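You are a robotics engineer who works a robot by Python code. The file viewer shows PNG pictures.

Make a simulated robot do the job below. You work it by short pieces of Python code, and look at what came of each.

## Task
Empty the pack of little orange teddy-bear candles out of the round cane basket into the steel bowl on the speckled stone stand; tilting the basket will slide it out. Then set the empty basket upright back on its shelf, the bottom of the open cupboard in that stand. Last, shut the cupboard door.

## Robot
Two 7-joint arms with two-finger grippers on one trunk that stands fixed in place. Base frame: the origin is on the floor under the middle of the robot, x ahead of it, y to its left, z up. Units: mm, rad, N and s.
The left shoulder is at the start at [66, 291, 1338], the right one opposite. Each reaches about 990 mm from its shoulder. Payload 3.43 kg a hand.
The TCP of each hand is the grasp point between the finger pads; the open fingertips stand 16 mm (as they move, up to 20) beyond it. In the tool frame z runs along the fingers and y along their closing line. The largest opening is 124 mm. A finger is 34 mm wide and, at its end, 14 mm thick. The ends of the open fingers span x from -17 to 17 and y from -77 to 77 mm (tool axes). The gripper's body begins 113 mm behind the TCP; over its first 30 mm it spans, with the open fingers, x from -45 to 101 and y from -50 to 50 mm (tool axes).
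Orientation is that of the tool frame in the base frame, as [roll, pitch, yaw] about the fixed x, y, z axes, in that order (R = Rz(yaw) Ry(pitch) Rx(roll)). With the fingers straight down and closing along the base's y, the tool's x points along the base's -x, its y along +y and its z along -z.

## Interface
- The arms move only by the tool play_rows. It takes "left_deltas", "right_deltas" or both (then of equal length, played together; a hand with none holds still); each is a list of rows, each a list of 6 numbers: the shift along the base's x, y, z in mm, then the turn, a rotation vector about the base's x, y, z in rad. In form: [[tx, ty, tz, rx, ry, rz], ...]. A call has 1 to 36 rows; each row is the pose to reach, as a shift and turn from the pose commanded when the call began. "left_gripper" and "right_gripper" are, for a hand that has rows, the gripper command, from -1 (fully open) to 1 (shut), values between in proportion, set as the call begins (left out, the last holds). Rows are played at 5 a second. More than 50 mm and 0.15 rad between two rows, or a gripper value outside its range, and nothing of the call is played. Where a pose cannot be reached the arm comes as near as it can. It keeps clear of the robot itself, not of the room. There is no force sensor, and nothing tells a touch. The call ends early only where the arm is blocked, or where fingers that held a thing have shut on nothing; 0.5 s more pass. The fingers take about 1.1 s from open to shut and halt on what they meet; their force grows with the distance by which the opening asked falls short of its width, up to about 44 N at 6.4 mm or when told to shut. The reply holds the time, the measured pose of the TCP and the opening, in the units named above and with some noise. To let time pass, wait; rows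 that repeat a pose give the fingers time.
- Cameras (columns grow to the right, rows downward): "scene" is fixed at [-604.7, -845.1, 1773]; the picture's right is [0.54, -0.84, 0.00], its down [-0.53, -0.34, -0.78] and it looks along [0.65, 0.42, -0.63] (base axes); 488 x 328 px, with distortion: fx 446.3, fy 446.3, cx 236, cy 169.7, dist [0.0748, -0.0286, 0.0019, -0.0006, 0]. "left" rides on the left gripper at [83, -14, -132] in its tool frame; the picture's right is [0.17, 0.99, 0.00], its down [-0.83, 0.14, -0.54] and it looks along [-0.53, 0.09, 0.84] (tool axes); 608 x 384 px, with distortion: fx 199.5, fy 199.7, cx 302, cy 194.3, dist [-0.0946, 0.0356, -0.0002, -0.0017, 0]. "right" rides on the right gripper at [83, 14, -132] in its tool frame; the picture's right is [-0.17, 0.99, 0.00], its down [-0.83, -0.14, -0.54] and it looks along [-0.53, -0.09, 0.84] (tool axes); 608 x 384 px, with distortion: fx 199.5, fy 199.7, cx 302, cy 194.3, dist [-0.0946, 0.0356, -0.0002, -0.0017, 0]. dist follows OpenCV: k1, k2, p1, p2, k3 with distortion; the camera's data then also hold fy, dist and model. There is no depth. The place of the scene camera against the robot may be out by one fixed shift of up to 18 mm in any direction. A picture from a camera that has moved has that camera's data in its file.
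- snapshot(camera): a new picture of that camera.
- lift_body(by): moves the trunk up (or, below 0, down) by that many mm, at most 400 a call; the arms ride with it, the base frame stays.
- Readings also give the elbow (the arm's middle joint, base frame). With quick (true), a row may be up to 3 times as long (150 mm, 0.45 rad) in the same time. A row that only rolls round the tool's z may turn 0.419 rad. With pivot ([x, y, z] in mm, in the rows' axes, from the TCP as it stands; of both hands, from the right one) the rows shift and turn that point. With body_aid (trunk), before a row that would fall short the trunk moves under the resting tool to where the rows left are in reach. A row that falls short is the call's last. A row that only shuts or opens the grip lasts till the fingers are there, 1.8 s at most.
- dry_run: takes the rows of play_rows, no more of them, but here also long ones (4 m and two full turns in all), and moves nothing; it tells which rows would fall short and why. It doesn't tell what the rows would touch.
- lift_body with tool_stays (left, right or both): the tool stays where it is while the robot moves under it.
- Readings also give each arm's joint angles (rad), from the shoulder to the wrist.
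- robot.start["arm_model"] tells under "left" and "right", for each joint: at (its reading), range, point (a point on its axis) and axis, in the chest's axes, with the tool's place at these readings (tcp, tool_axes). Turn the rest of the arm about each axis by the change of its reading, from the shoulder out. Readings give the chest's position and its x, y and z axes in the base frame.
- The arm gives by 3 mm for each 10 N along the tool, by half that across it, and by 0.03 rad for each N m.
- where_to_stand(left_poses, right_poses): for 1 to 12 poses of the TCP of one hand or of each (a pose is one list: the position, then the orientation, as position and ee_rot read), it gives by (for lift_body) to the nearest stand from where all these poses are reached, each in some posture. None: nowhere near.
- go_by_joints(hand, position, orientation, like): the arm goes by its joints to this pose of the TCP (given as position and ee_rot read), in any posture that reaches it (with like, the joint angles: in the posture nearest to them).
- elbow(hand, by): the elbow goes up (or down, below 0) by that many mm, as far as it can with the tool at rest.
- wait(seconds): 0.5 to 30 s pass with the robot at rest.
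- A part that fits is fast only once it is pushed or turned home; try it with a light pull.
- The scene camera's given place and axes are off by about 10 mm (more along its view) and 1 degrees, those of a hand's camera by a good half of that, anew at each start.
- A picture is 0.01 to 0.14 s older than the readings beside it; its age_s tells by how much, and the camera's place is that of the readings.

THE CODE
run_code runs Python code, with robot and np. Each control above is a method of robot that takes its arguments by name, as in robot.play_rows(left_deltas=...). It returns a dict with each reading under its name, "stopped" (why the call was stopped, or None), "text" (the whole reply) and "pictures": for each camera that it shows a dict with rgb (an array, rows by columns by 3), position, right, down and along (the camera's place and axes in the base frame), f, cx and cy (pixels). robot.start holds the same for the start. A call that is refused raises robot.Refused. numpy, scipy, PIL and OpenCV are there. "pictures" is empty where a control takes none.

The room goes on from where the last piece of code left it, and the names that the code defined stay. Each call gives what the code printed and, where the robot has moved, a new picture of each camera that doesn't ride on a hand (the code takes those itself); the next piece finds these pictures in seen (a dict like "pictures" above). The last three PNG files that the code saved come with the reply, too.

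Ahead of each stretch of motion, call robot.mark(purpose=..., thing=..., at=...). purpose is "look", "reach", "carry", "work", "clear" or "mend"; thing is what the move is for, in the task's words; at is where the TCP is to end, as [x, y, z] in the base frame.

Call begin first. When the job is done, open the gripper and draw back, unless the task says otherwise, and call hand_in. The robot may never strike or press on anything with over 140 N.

Request:
begin()

```text
The code runs in /workdir/runs/start0.
clock: 0.0
left_position: [381.9, 373.8, 1291.3]
left_ee_rot: [3.141, 0.0, 3.141]
left_width: 123.8
left_joint angles: [0.222, 2.342, 0.702, 2.201, -1.339, 0.824, 2.662]
left_elbow: [145.2, 553.0, 1609.8]
right_position: [359.4, -499.4, 1184.3]
right_ee_rot: [-3.142, 0.0, 3.141]
right_width: 123.9
right_joint angles: [0.431, 2.407, -0.11, 2.26, -0.913, 0.565, 2.402]
right_elbow: [90.4, -550.1, 1621.4]
trunk travel left (down, up): [-490.0, 101.0]
chest position: [48.4, -0.0, 1345.5]
chest axes: [[0.9149, 0.0002, -0.4036], [-0.0002, 1.0, 0.0], [0.4036, 0.0001, 0.9149]]
at 0 s; pictures: scene
```

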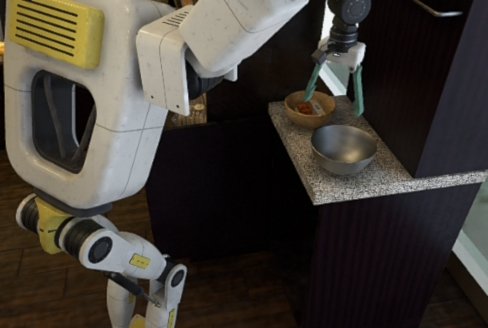

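```python
from PIL import Image
import cv2
print(robot.start.keys())
print(robot.start['arm_model'])
def save(p,name,s=2,gamma=1.0):
    im=p['rgb']
    if gamma!=1: im=(255*(im/255.)**gamma).astype(np.uint8)
    im=Image.fromarray(im); im=im.resize((im.width*s,im.height*s),Image.LANCZOS); im.save(name)
P={}
for c in ['scene','left','right']:
    r=robot.snapshot(camera=c); p=r['pictures'][c]; P[c]=p
    print(c,{k:v for k,v in p.items() if k!='rgb'})
    save(p,c+'0.png',3 if c=='scene' else 2,0.6)
```

```text
dict_keys(['stopped', 'text', 'clock', 'left_position', 'left_ee_rot', 'left_width', 'left_joint angles', 'left_elbow', 'right_position', 'right_ee_rot', 'right_width', 'right_joint angles', 'right_elbow', 'trunk travel left (down, up)', 'chest position', 'chest axes', 'pictures', 'arm_model'])
{'left': {'at': [0.22235, 2.34293, 0.70075, 2.20086, -1.33937, 0.82397, 2.66163], 'range': [[-1.15192, 2.96706], [-0.40143, 2.56563], [-2.56563, 2.56563], [0.03491, 2.51327], [-1.46608, 1.46608], [-2.00713, 2.00713], [-3.00197, 3.00197]], 'point': [[20.0, 216.0, 0.0], [20.0, 291.0, 0.0], [2.2, 373.7, 78.6], [-18.5, 552.2, 281.7], [157.6, 346.3, 338.4], [227.4, 373.5, 309.6], [249.6, 373.5, 259.3]], 'axis': [[0.0, -1.0, 0.0], [0.9754, 0.0, 0.2205], [0.1538, -0.7164, -0.6805], [0.7497, 0.5333, -0.392], [-0.255, -0.3139, -0.9146], [-0.4226, 0.8869, -0.1866], [-0.4037, 0.0001, 0.9149]], 'slides': [False, False, False, False, False, False, False], 'tcp': [326.3, 373.5, 85.5], 'tool_axes': [[-0.9149, -0.0002, -0.4037], [-0.0001, 1.0, -0.0001], [0.4037, -0.0001, -0.9149]]}, 'right': {'at': [0.43127, 2.40698, -0.10908, 2.2595, -0.91298, 0.56601, 2.40157], 'range': [[-1.15192, 2.96706], [-0.40143, 2.56563], [-2.56563, 2.56563], [0.03491, 2.51327], [-1.46608, 1.46608], [-2.00713, 2.00713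], [-3.00197, 3.00197]], 'point': [[20.0, -216.1, 0.0], [20.0, -291.0, 0.0], [-15.8, -368.4, 77.8], [-69.4, -551.5, 270.6], [194.3, -469.8, 250.8], [250.8, -498.8, 201.7], [273.0, -498.8, 151.4]], 'axis': [[0.0, -1.0, 0.0], [-0.9084, 0.0, -0.4181], [-0.3103, -0.6703, 0.6741], [-0.1797, 0.7377, 0.6508], [0.3538, -0.5689, 0.7425], [0.6165, 0.7388, 0.2723], [0.404, 0.0001, -0.9148]], 'slides': [False, False, False, False, False, False, False], 'tcp': [349.7, -498.8, -22.4], 'tool_axes': [[-0.9148, -0.0005, -0.404], [-0.0005, 1.0, -0.0001], [0.404, 0.0001, -0.9148]]}}
scene {'position': array([-604.7, -845.1, 1773. ]), 'right': array([ 0.544 , -0.8391,  0.    ]), 'down': array([-0.5265, -0.3413, -0.7787]), 'along': array([ 0.6534,  0.4236, -0.6274]), 'f': 446.3, 'cx': 236.0, 'cy': 169.7, 'fy': 446.3, 'dist': array([ 0.0748, -0.0286,  0.0019, -0.0006,  0.    ]), 'model': 'radial', 'age_s': 0.022}
left {'position': array([ 297.5,  358.6, 1423.6]), 'right': array([-1.662e-01,  9.861e-01, -4.000e-04]), 'down': array([0.8309, 0.1402, 0.5384]), 'along': array([ 0.531 ,  0.0891, -0.8427]), 'f': 199.5, 'cx': 302.0, 'cy': 194.3, 'fy': 199.7, 'dist': array([-0.0946,  0.0356, -0.0002, -0.0017,  0.    ]), 'model': 'radial', 'age_s': 0.029}
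right {'position': array([ 275.5, -485.3, 1315.9]), 'right': array([1.659e-01, 9.861e-01, 1.000e-04]), 'down': array([ 0.8307, -0.1398,  0.5389]), 'along': array([ 0.5314, -0.0894, -0.8424]), 'f': 199.5, 'cx': 302.0, 'cy': 194.3, 'fy': 199.7, 'dist': array([-0.0946,  0.0356, -0.0002, -0.0017,  0.    ]), 'model': 'radial', 'age_s': 0.035}
at 0 s; pictures: scene0.png, left0.png, right0.png
```

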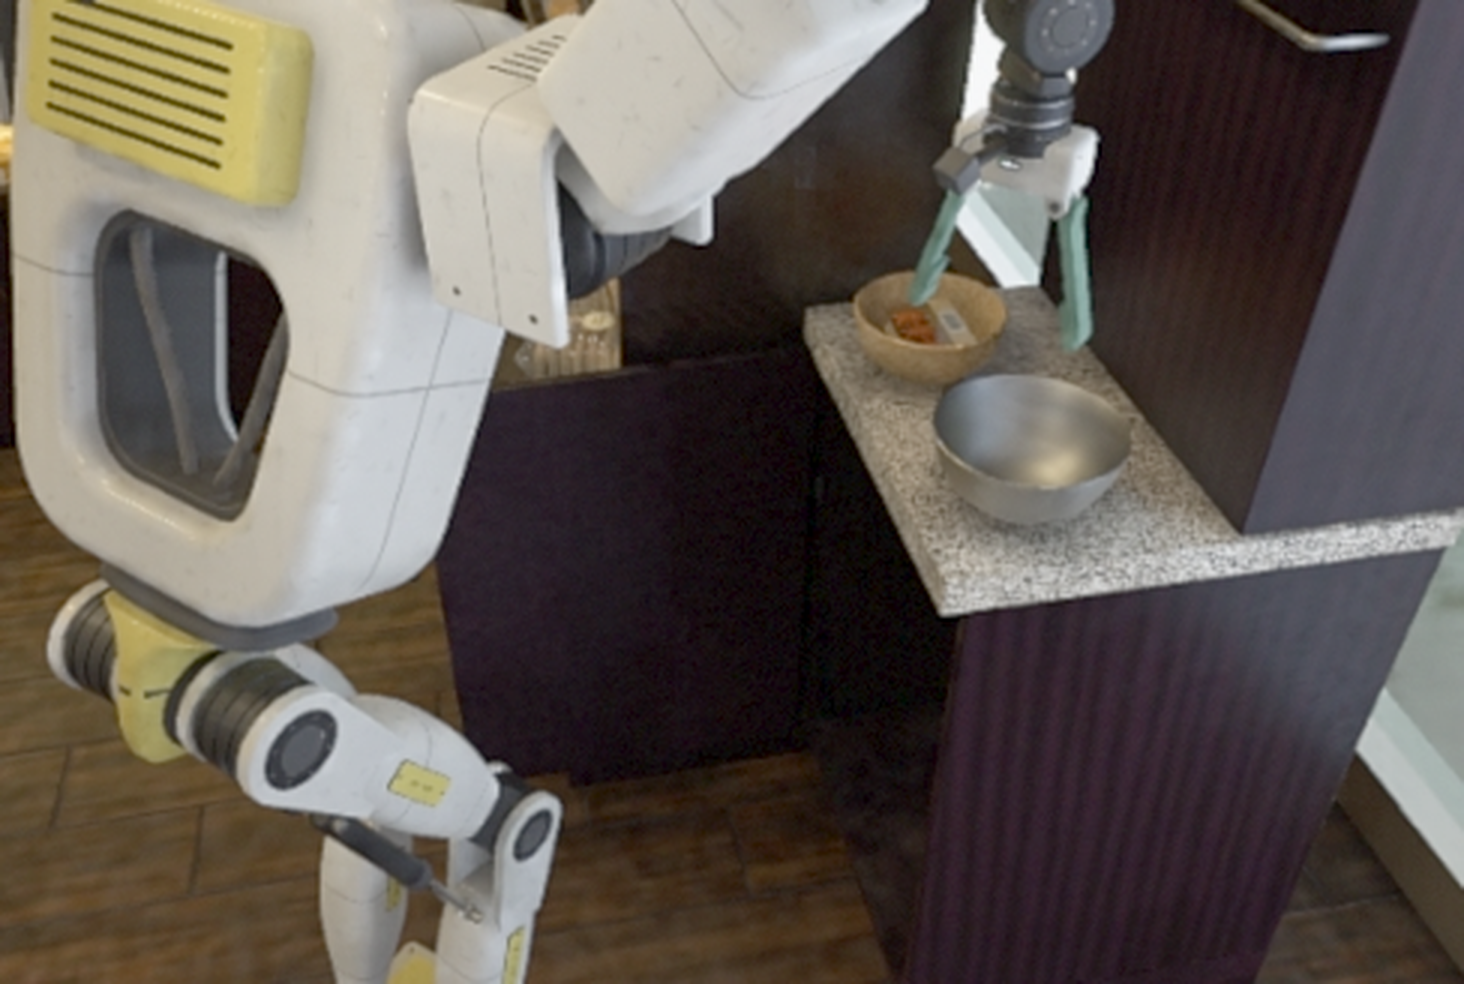

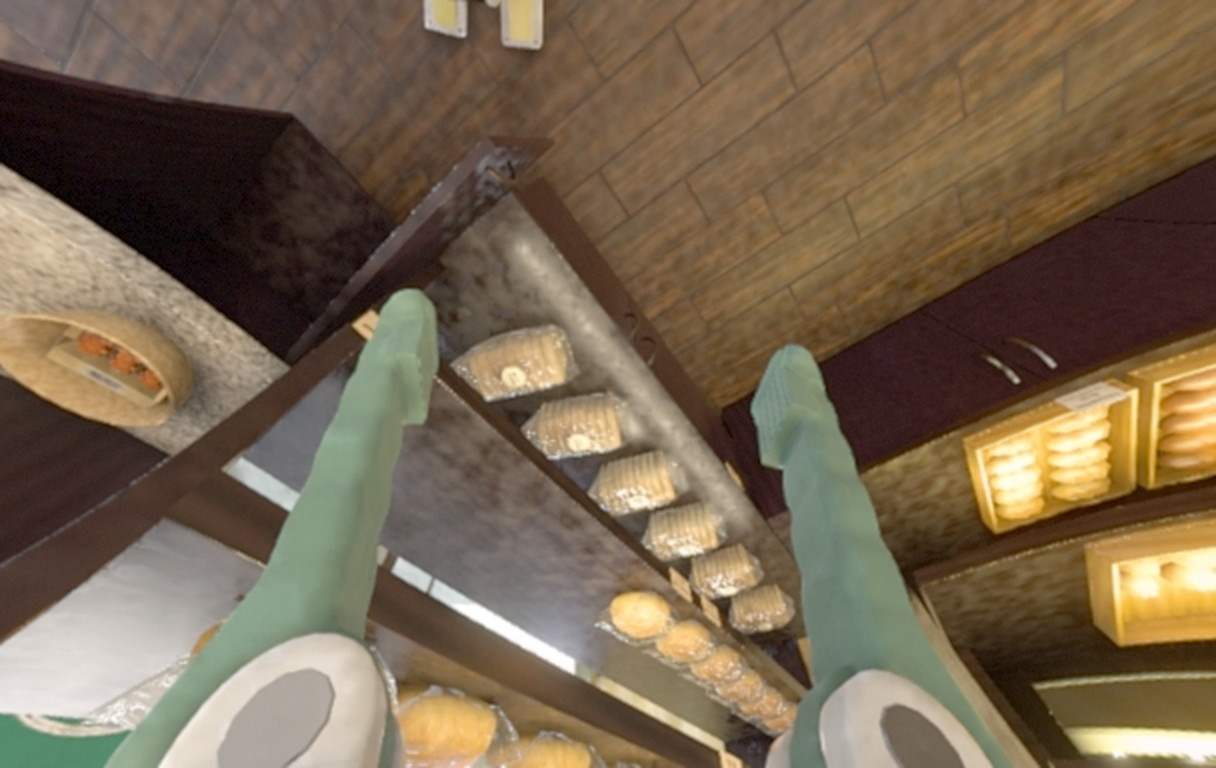

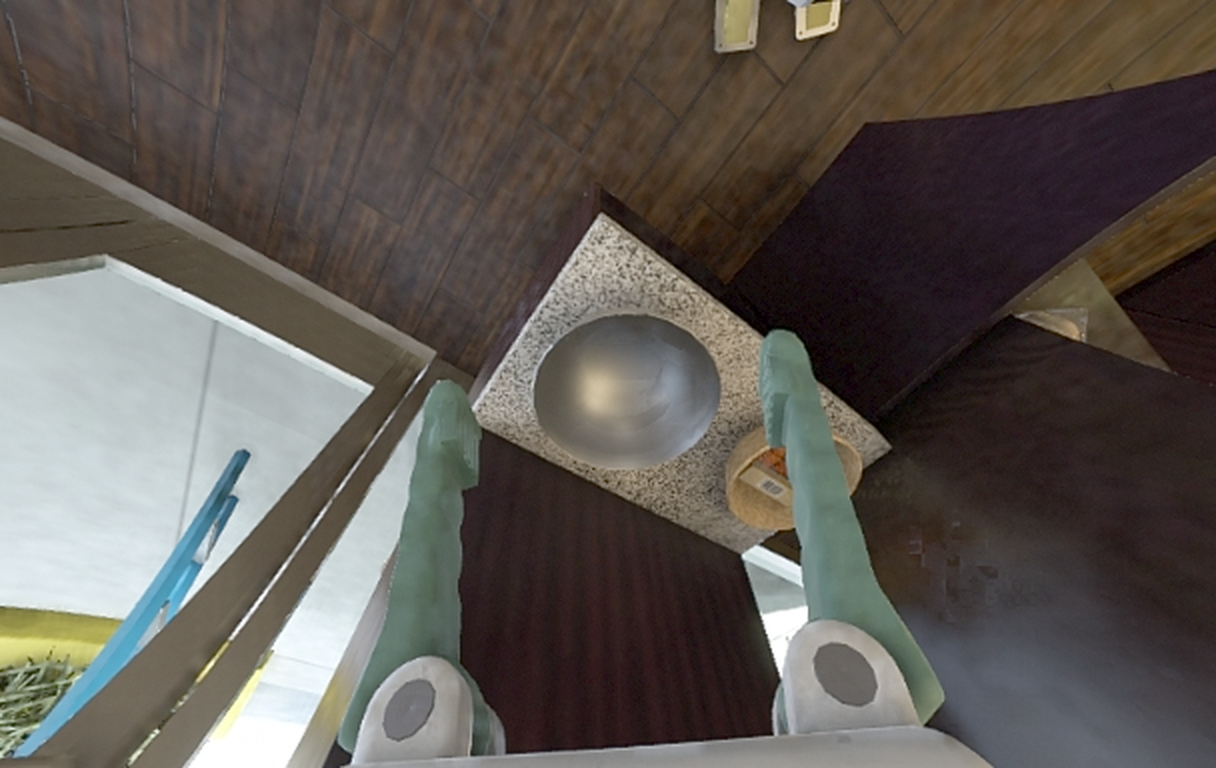

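```python
def K(p): return np.array([[p['f'],0,p['cx']],[0,p['fy'],p['cy']],[0,0,1.]])
def Rc(p):
    R=np.array([p['right'],p['down'],p['along']],float).T
    u,s,vt=np.linalg.svd(R); return u@vt
def ray(p,uv):
    x=cv2.undistortPointsIter(np.array([[uv]],float),K(p),np.array(p['dist'],float),None,None,(cv2.TERM_CRITERIA_COUNT|cv2.TERM_CRITERIA_EPS,100,1e-9))[0,0]
    d=Rc(p)@np.array([x[0],x[1],1]); return np.array(p['position'],float),d/np.linalg.norm(d)
def proj(p,X):
    X=np.atleast_2d(np.array(X,float)); Xc=(X-p['position'])@Rc(p)
    uv,_=cv2.projectPoints(Xc,np.zeros(3),np.zeros(3),K(p),np.array(p['dist'],float)); return uv[:,0]
def atz(p,uv,z):
    o,d=ray(p,uv); return o+d*(z-o[2])/d[2]
def tri(*obs):
    A=np.zeros((3,3));b=np.zeros(3);rs=[]
    for p,uv in obs:
        o,d=ray(p,uv);M=np.eye(3)-np.outer(d,d);A+=M;b+=M@o;rs.append((M,o))
    X=np.linalg.solve(A,b); return X.round(1),[round(float(np.linalg.norm(M@(X-o))),1) for M,o in rs]
from PIL import ImageDraw
def crop(p,box,name,s=6,gamma=0.6,step=10,pts=None,lines=None):
    im=(255*(p['rgb']/255.)**gamma).astype(np.uint8)
    x0,y0,x1,y1=box
    im=Image.fromarray(im[y0:y1,x0:x1]).resize(((x1-x0)*s,(y1-y0)*s),Image.BICUBIC)
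    d=ImageDraw.Draw(im)
    T=lambda u,v:((u-x0+.5)*s,(v-y0+.5)*s)
    if step:
        for x in range((x0+step-1)//step*step,x1,step):
            d.line([T(x,y0-.5),T(x,y0+1)],fill='cyan');
            if x%(2*step)==0:d.text(T(x,y0+1),str(x),fill='cyan')
            for y in range((y0+step-1)//step*step,y1,step):
                a,b=T(x,y); d.ellipse([a-1,b-1,a+1,b+1],fill='cyan')
        for y in range((y0+step-1)//step*step,y1,step):
            if y%(2*step)==0:d.text(T(x0,y),str(y),fill='cyan')
    if pts is not None:
        for u,v in pts:
            a,b=T(u,v); d.ellipse([a-2,b-2,a+2,b+2],fill='red')
    if lines is not None:
        for L in lines: d.line([T(*q) for q in L],fill='lime')
    im.save(name)
np.set_printoptions(suppress=True,precision=3)
crop(P['scene'],(250,70,488,230),'a.png',6)
crop(P['right'],(220,80,460,290),'b.png',6)
crop(P['left'],(0,20,300,250),'c.png',5,0.45)
```

```text
at 0 s; pictures: a.png, b.png, c.png
```

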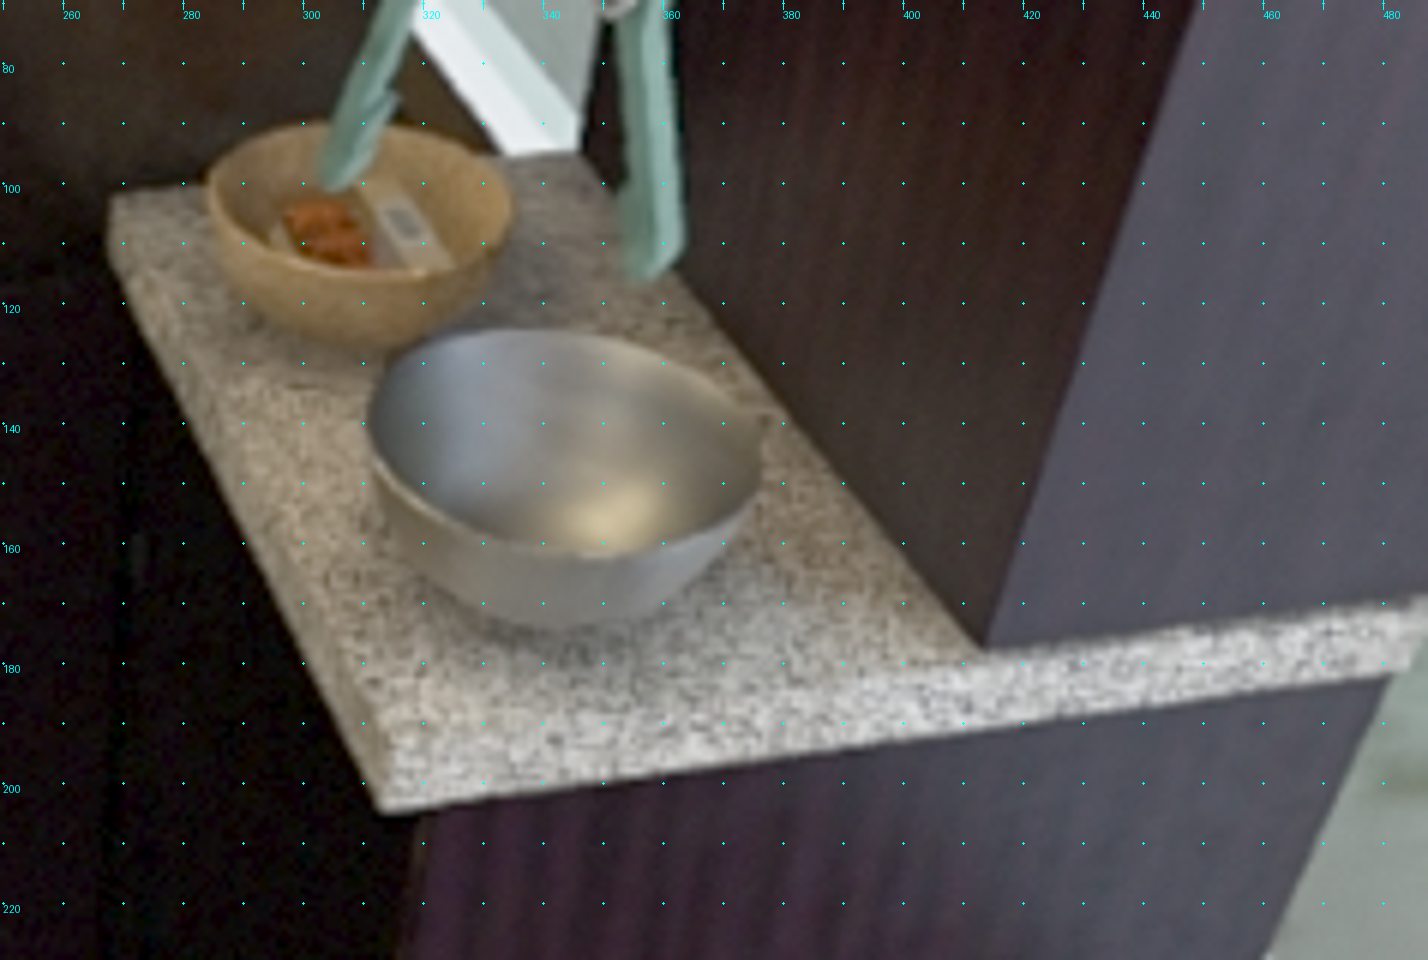

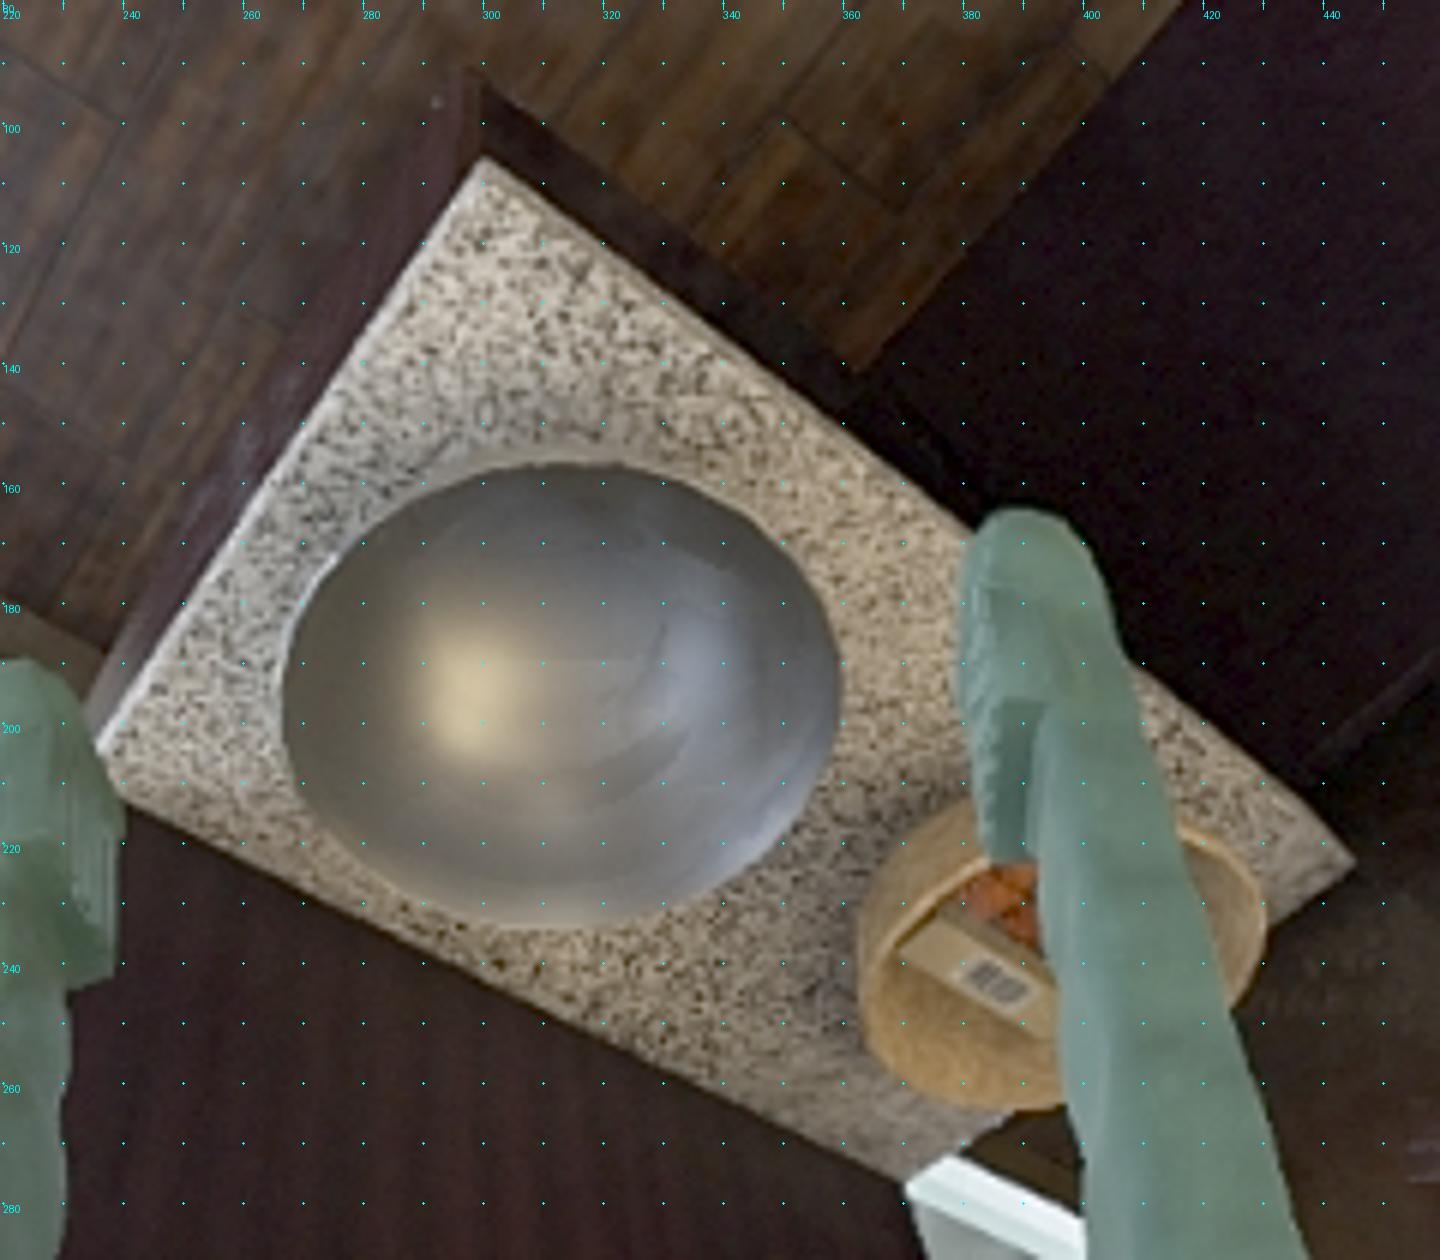

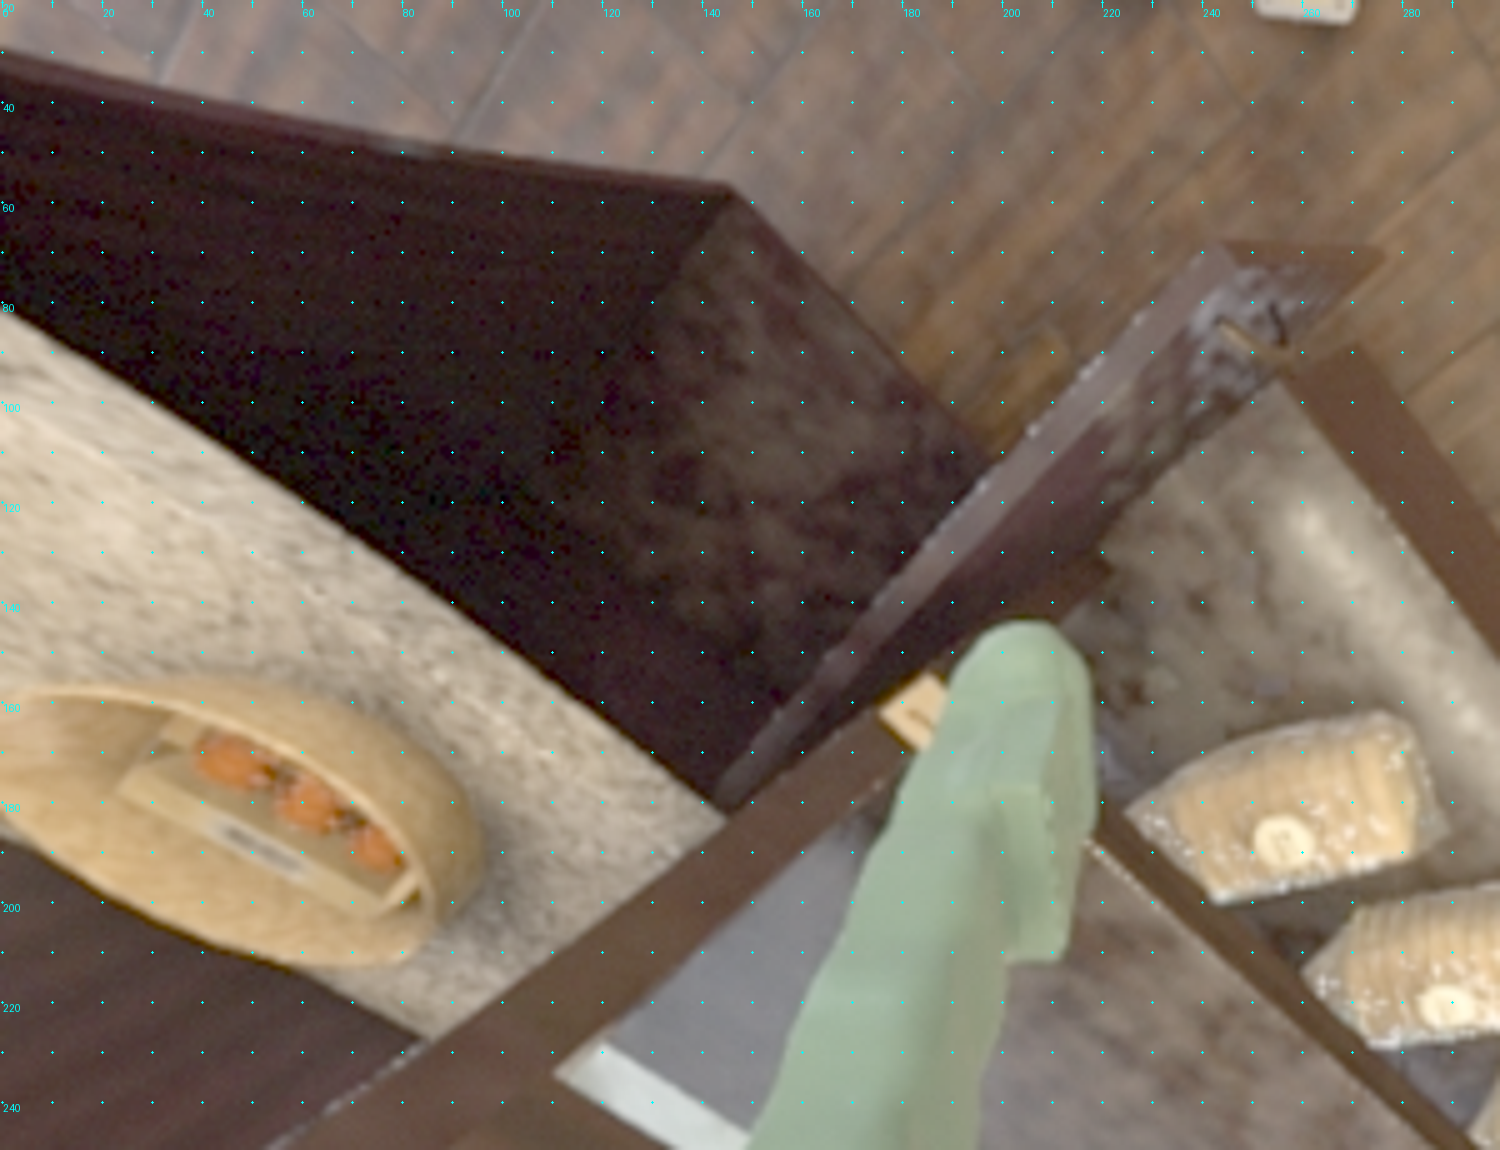

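```python
S,L,Rr=P['scene'],P['left'],P['right']
print('near corner top',tri((S,(314.5,193)),(Rr,(300.5,108))))
print('near corner bot',tri((S,(313.3,204.5)),(Rr,(300,105.5))))
print('far corner top',tri((S,(268,101.5)),(Rr,(445,223))))
print('upper far',tri((S,(346,94.5)),(Rr,(370.5,276.5))))
print('label',tri((S,(316.5,105.5)),(Rr,(385.5,243.3)),(L,(51.5,189.5))),tri((Rr,(385.5,243.3)),(L,(51.5,189.5))))
print('cab floor corner',tri((Rr,(298,91)),(L,(146,56))))
print('door bottom out',tri((Rr,(433,62)),(L,(273,68))))
crop(S,(120,90,340,328),'a.png',5,0.35)
crop(Rr,(340,0,608,240),'b.png',5,0.4)
crop(L,(130,40,330,200),'c.png',7,0.55)
```

```text
near corner top (array([ 341.3, -502.2,  895.5]), [3.6, 3.6])
near corner bot (array([ 343. , -503.6,  848.7]), [3.2, 3.2])
far corner top (array([ 677. , -158.3,  927.2]), [3.4, 3.4])
upper far (array([ 975.1, -342.3,  867.9]), [8.6, 8.6])
label (array([ 710. , -328.7,  943.9]), [8.3, 5.4, 3.0]) (array([ 707.6, -326.8,  940.9]), [1.2, 1.2])
cab floor corner (array([ 363.8, -522.4,  112.3]), [5.7, 5.7])
door bottom out (array([322.8, 195. , 129.9]), [12.8, 12.8])
at 0 s; pictures: a.png, b.png, c.png
```

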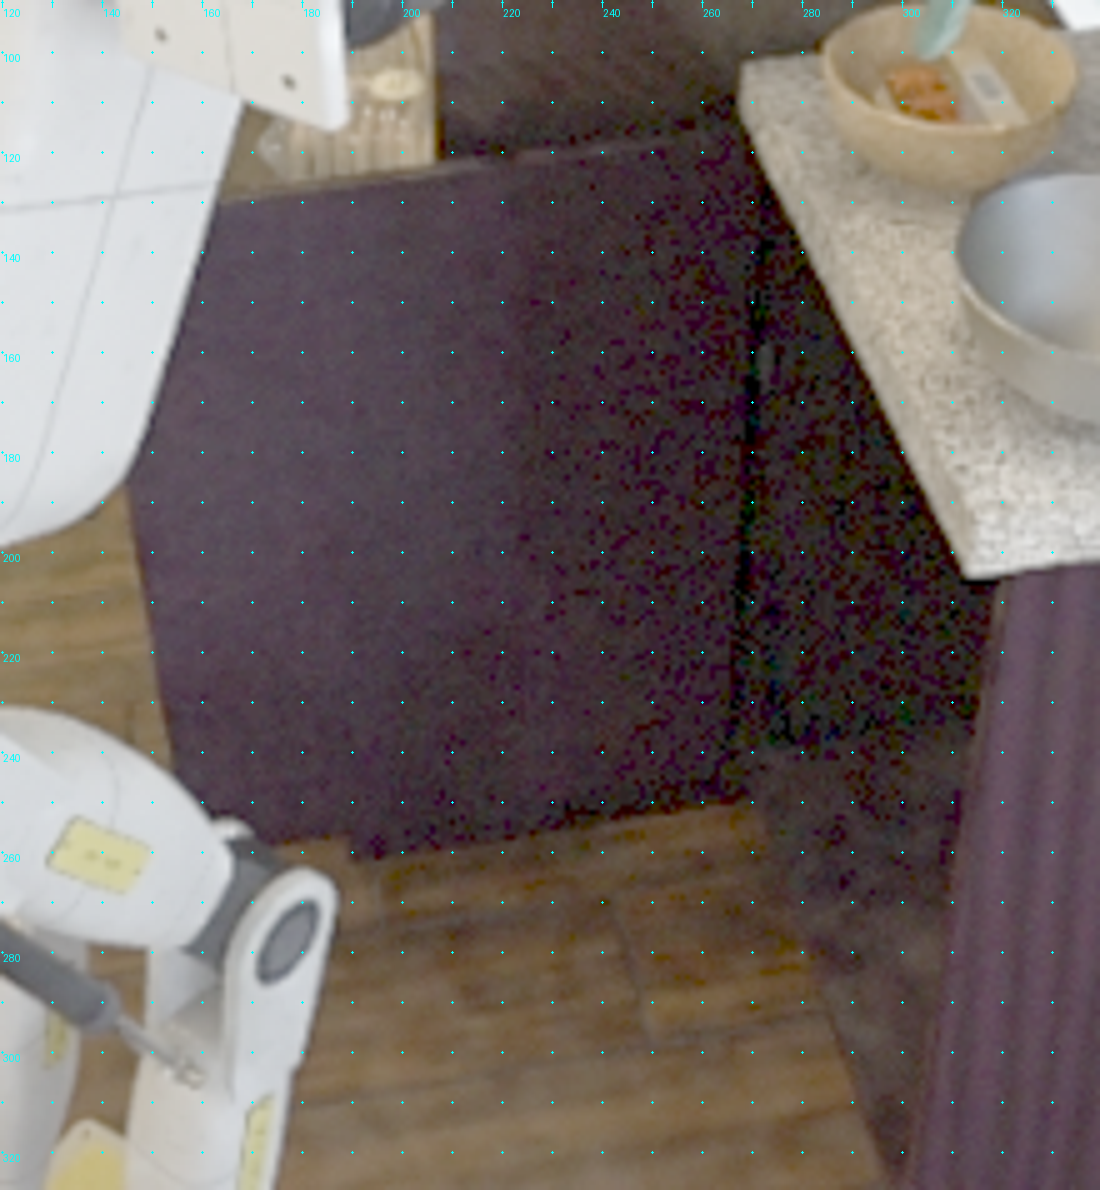

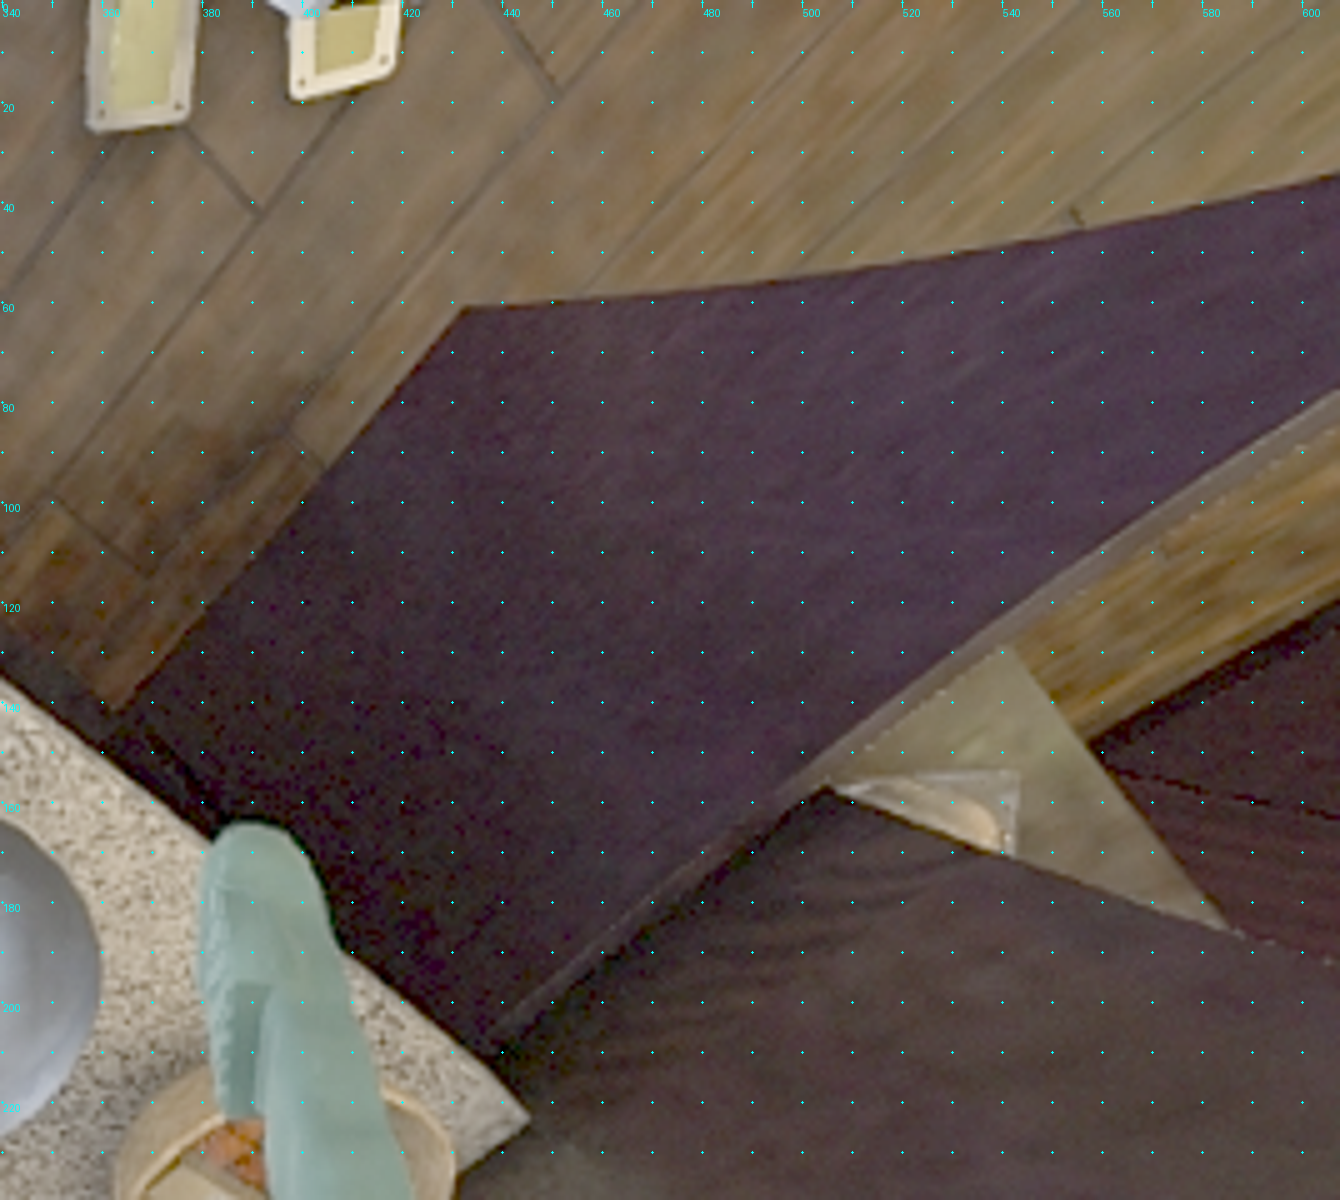

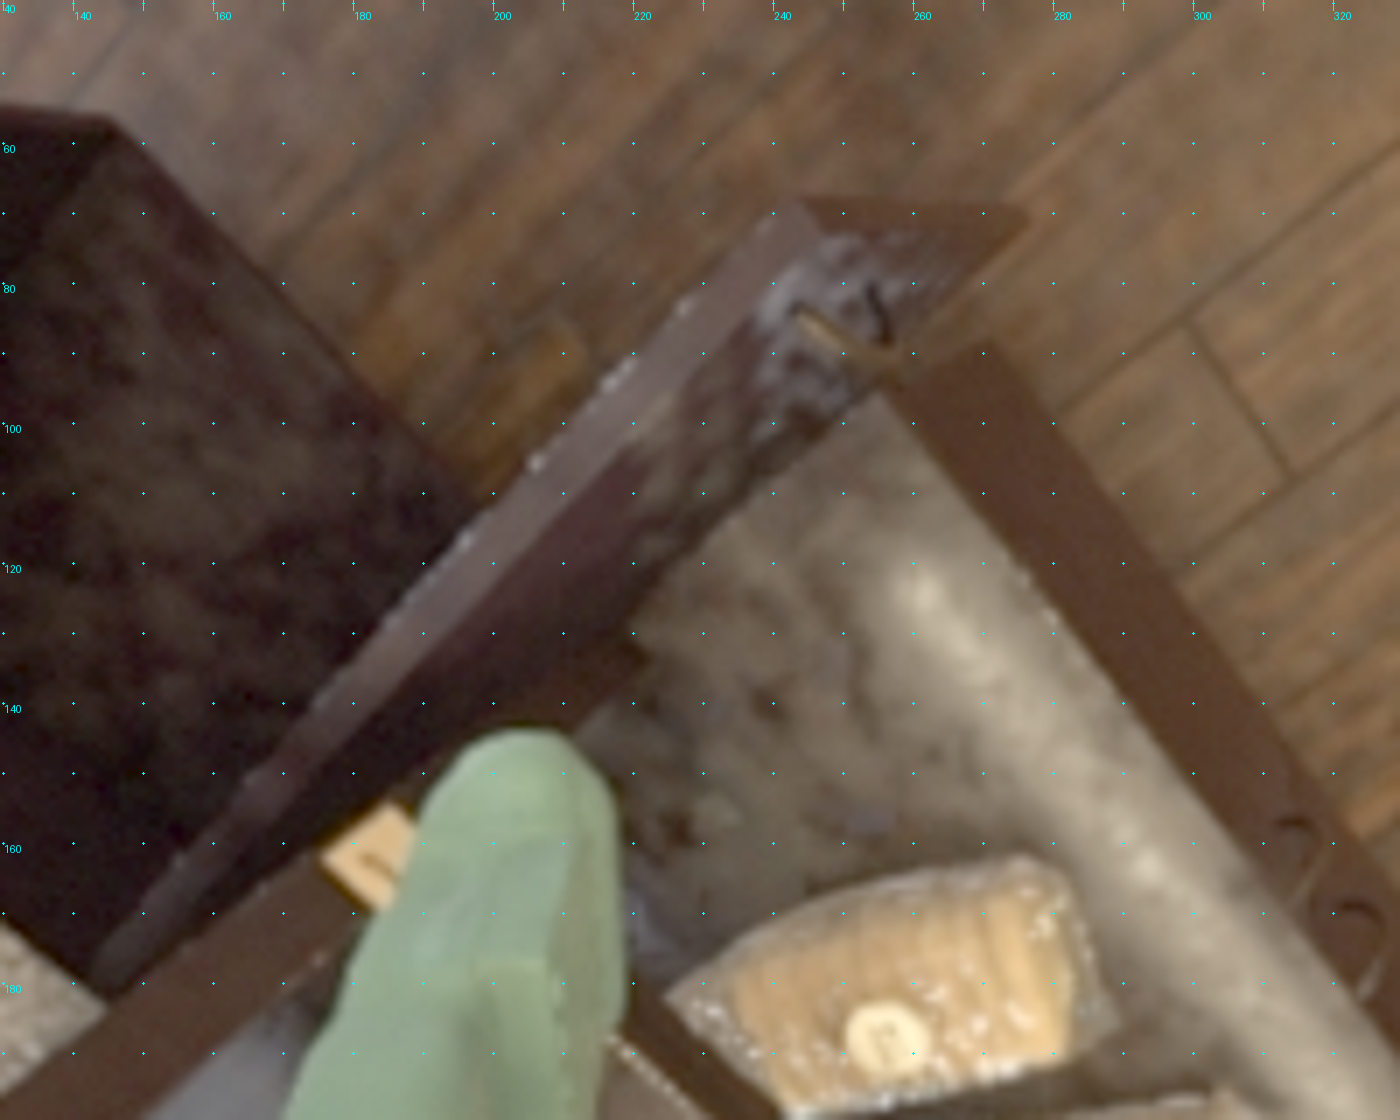

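```python
def snap(c,n=1):
    ps=[robot.snapshot(camera=c)['pictures'][c] for _ in range(n)]
    p=dict(ps[-1]); p['rgb']=np.mean([q['rgb'].astype(float) for q in ps],0)
    for k in ['position','right','down','along']: p[k]=np.mean([q[k] for q in ps],0)
    return p
def save(p,name,s=2,gamma=1.0):
    im=(255*(p['rgb']/255.)**gamma).astype(np.uint8)
    im=Image.fromarray(im); im=im.resize((im.width*s,im.height*s),Image.LANCZOS); im.save(name)
S=snap('scene',10);L=snap('left',8);Rr=snap('right',8)
crop(S,(120,0,488,328),'a.png',4,0.4,step=20)
crop(L,(0,0,330,300),'b.png',4,0.4,step=20)
crop(Rr,(180,40,608,384),'c.png',3,0.4,step=20)
print(robot.snapshot(camera='scene')['text'])
```

```text
taken
at 0 s; pictures: a.png, b.png, c.png
```

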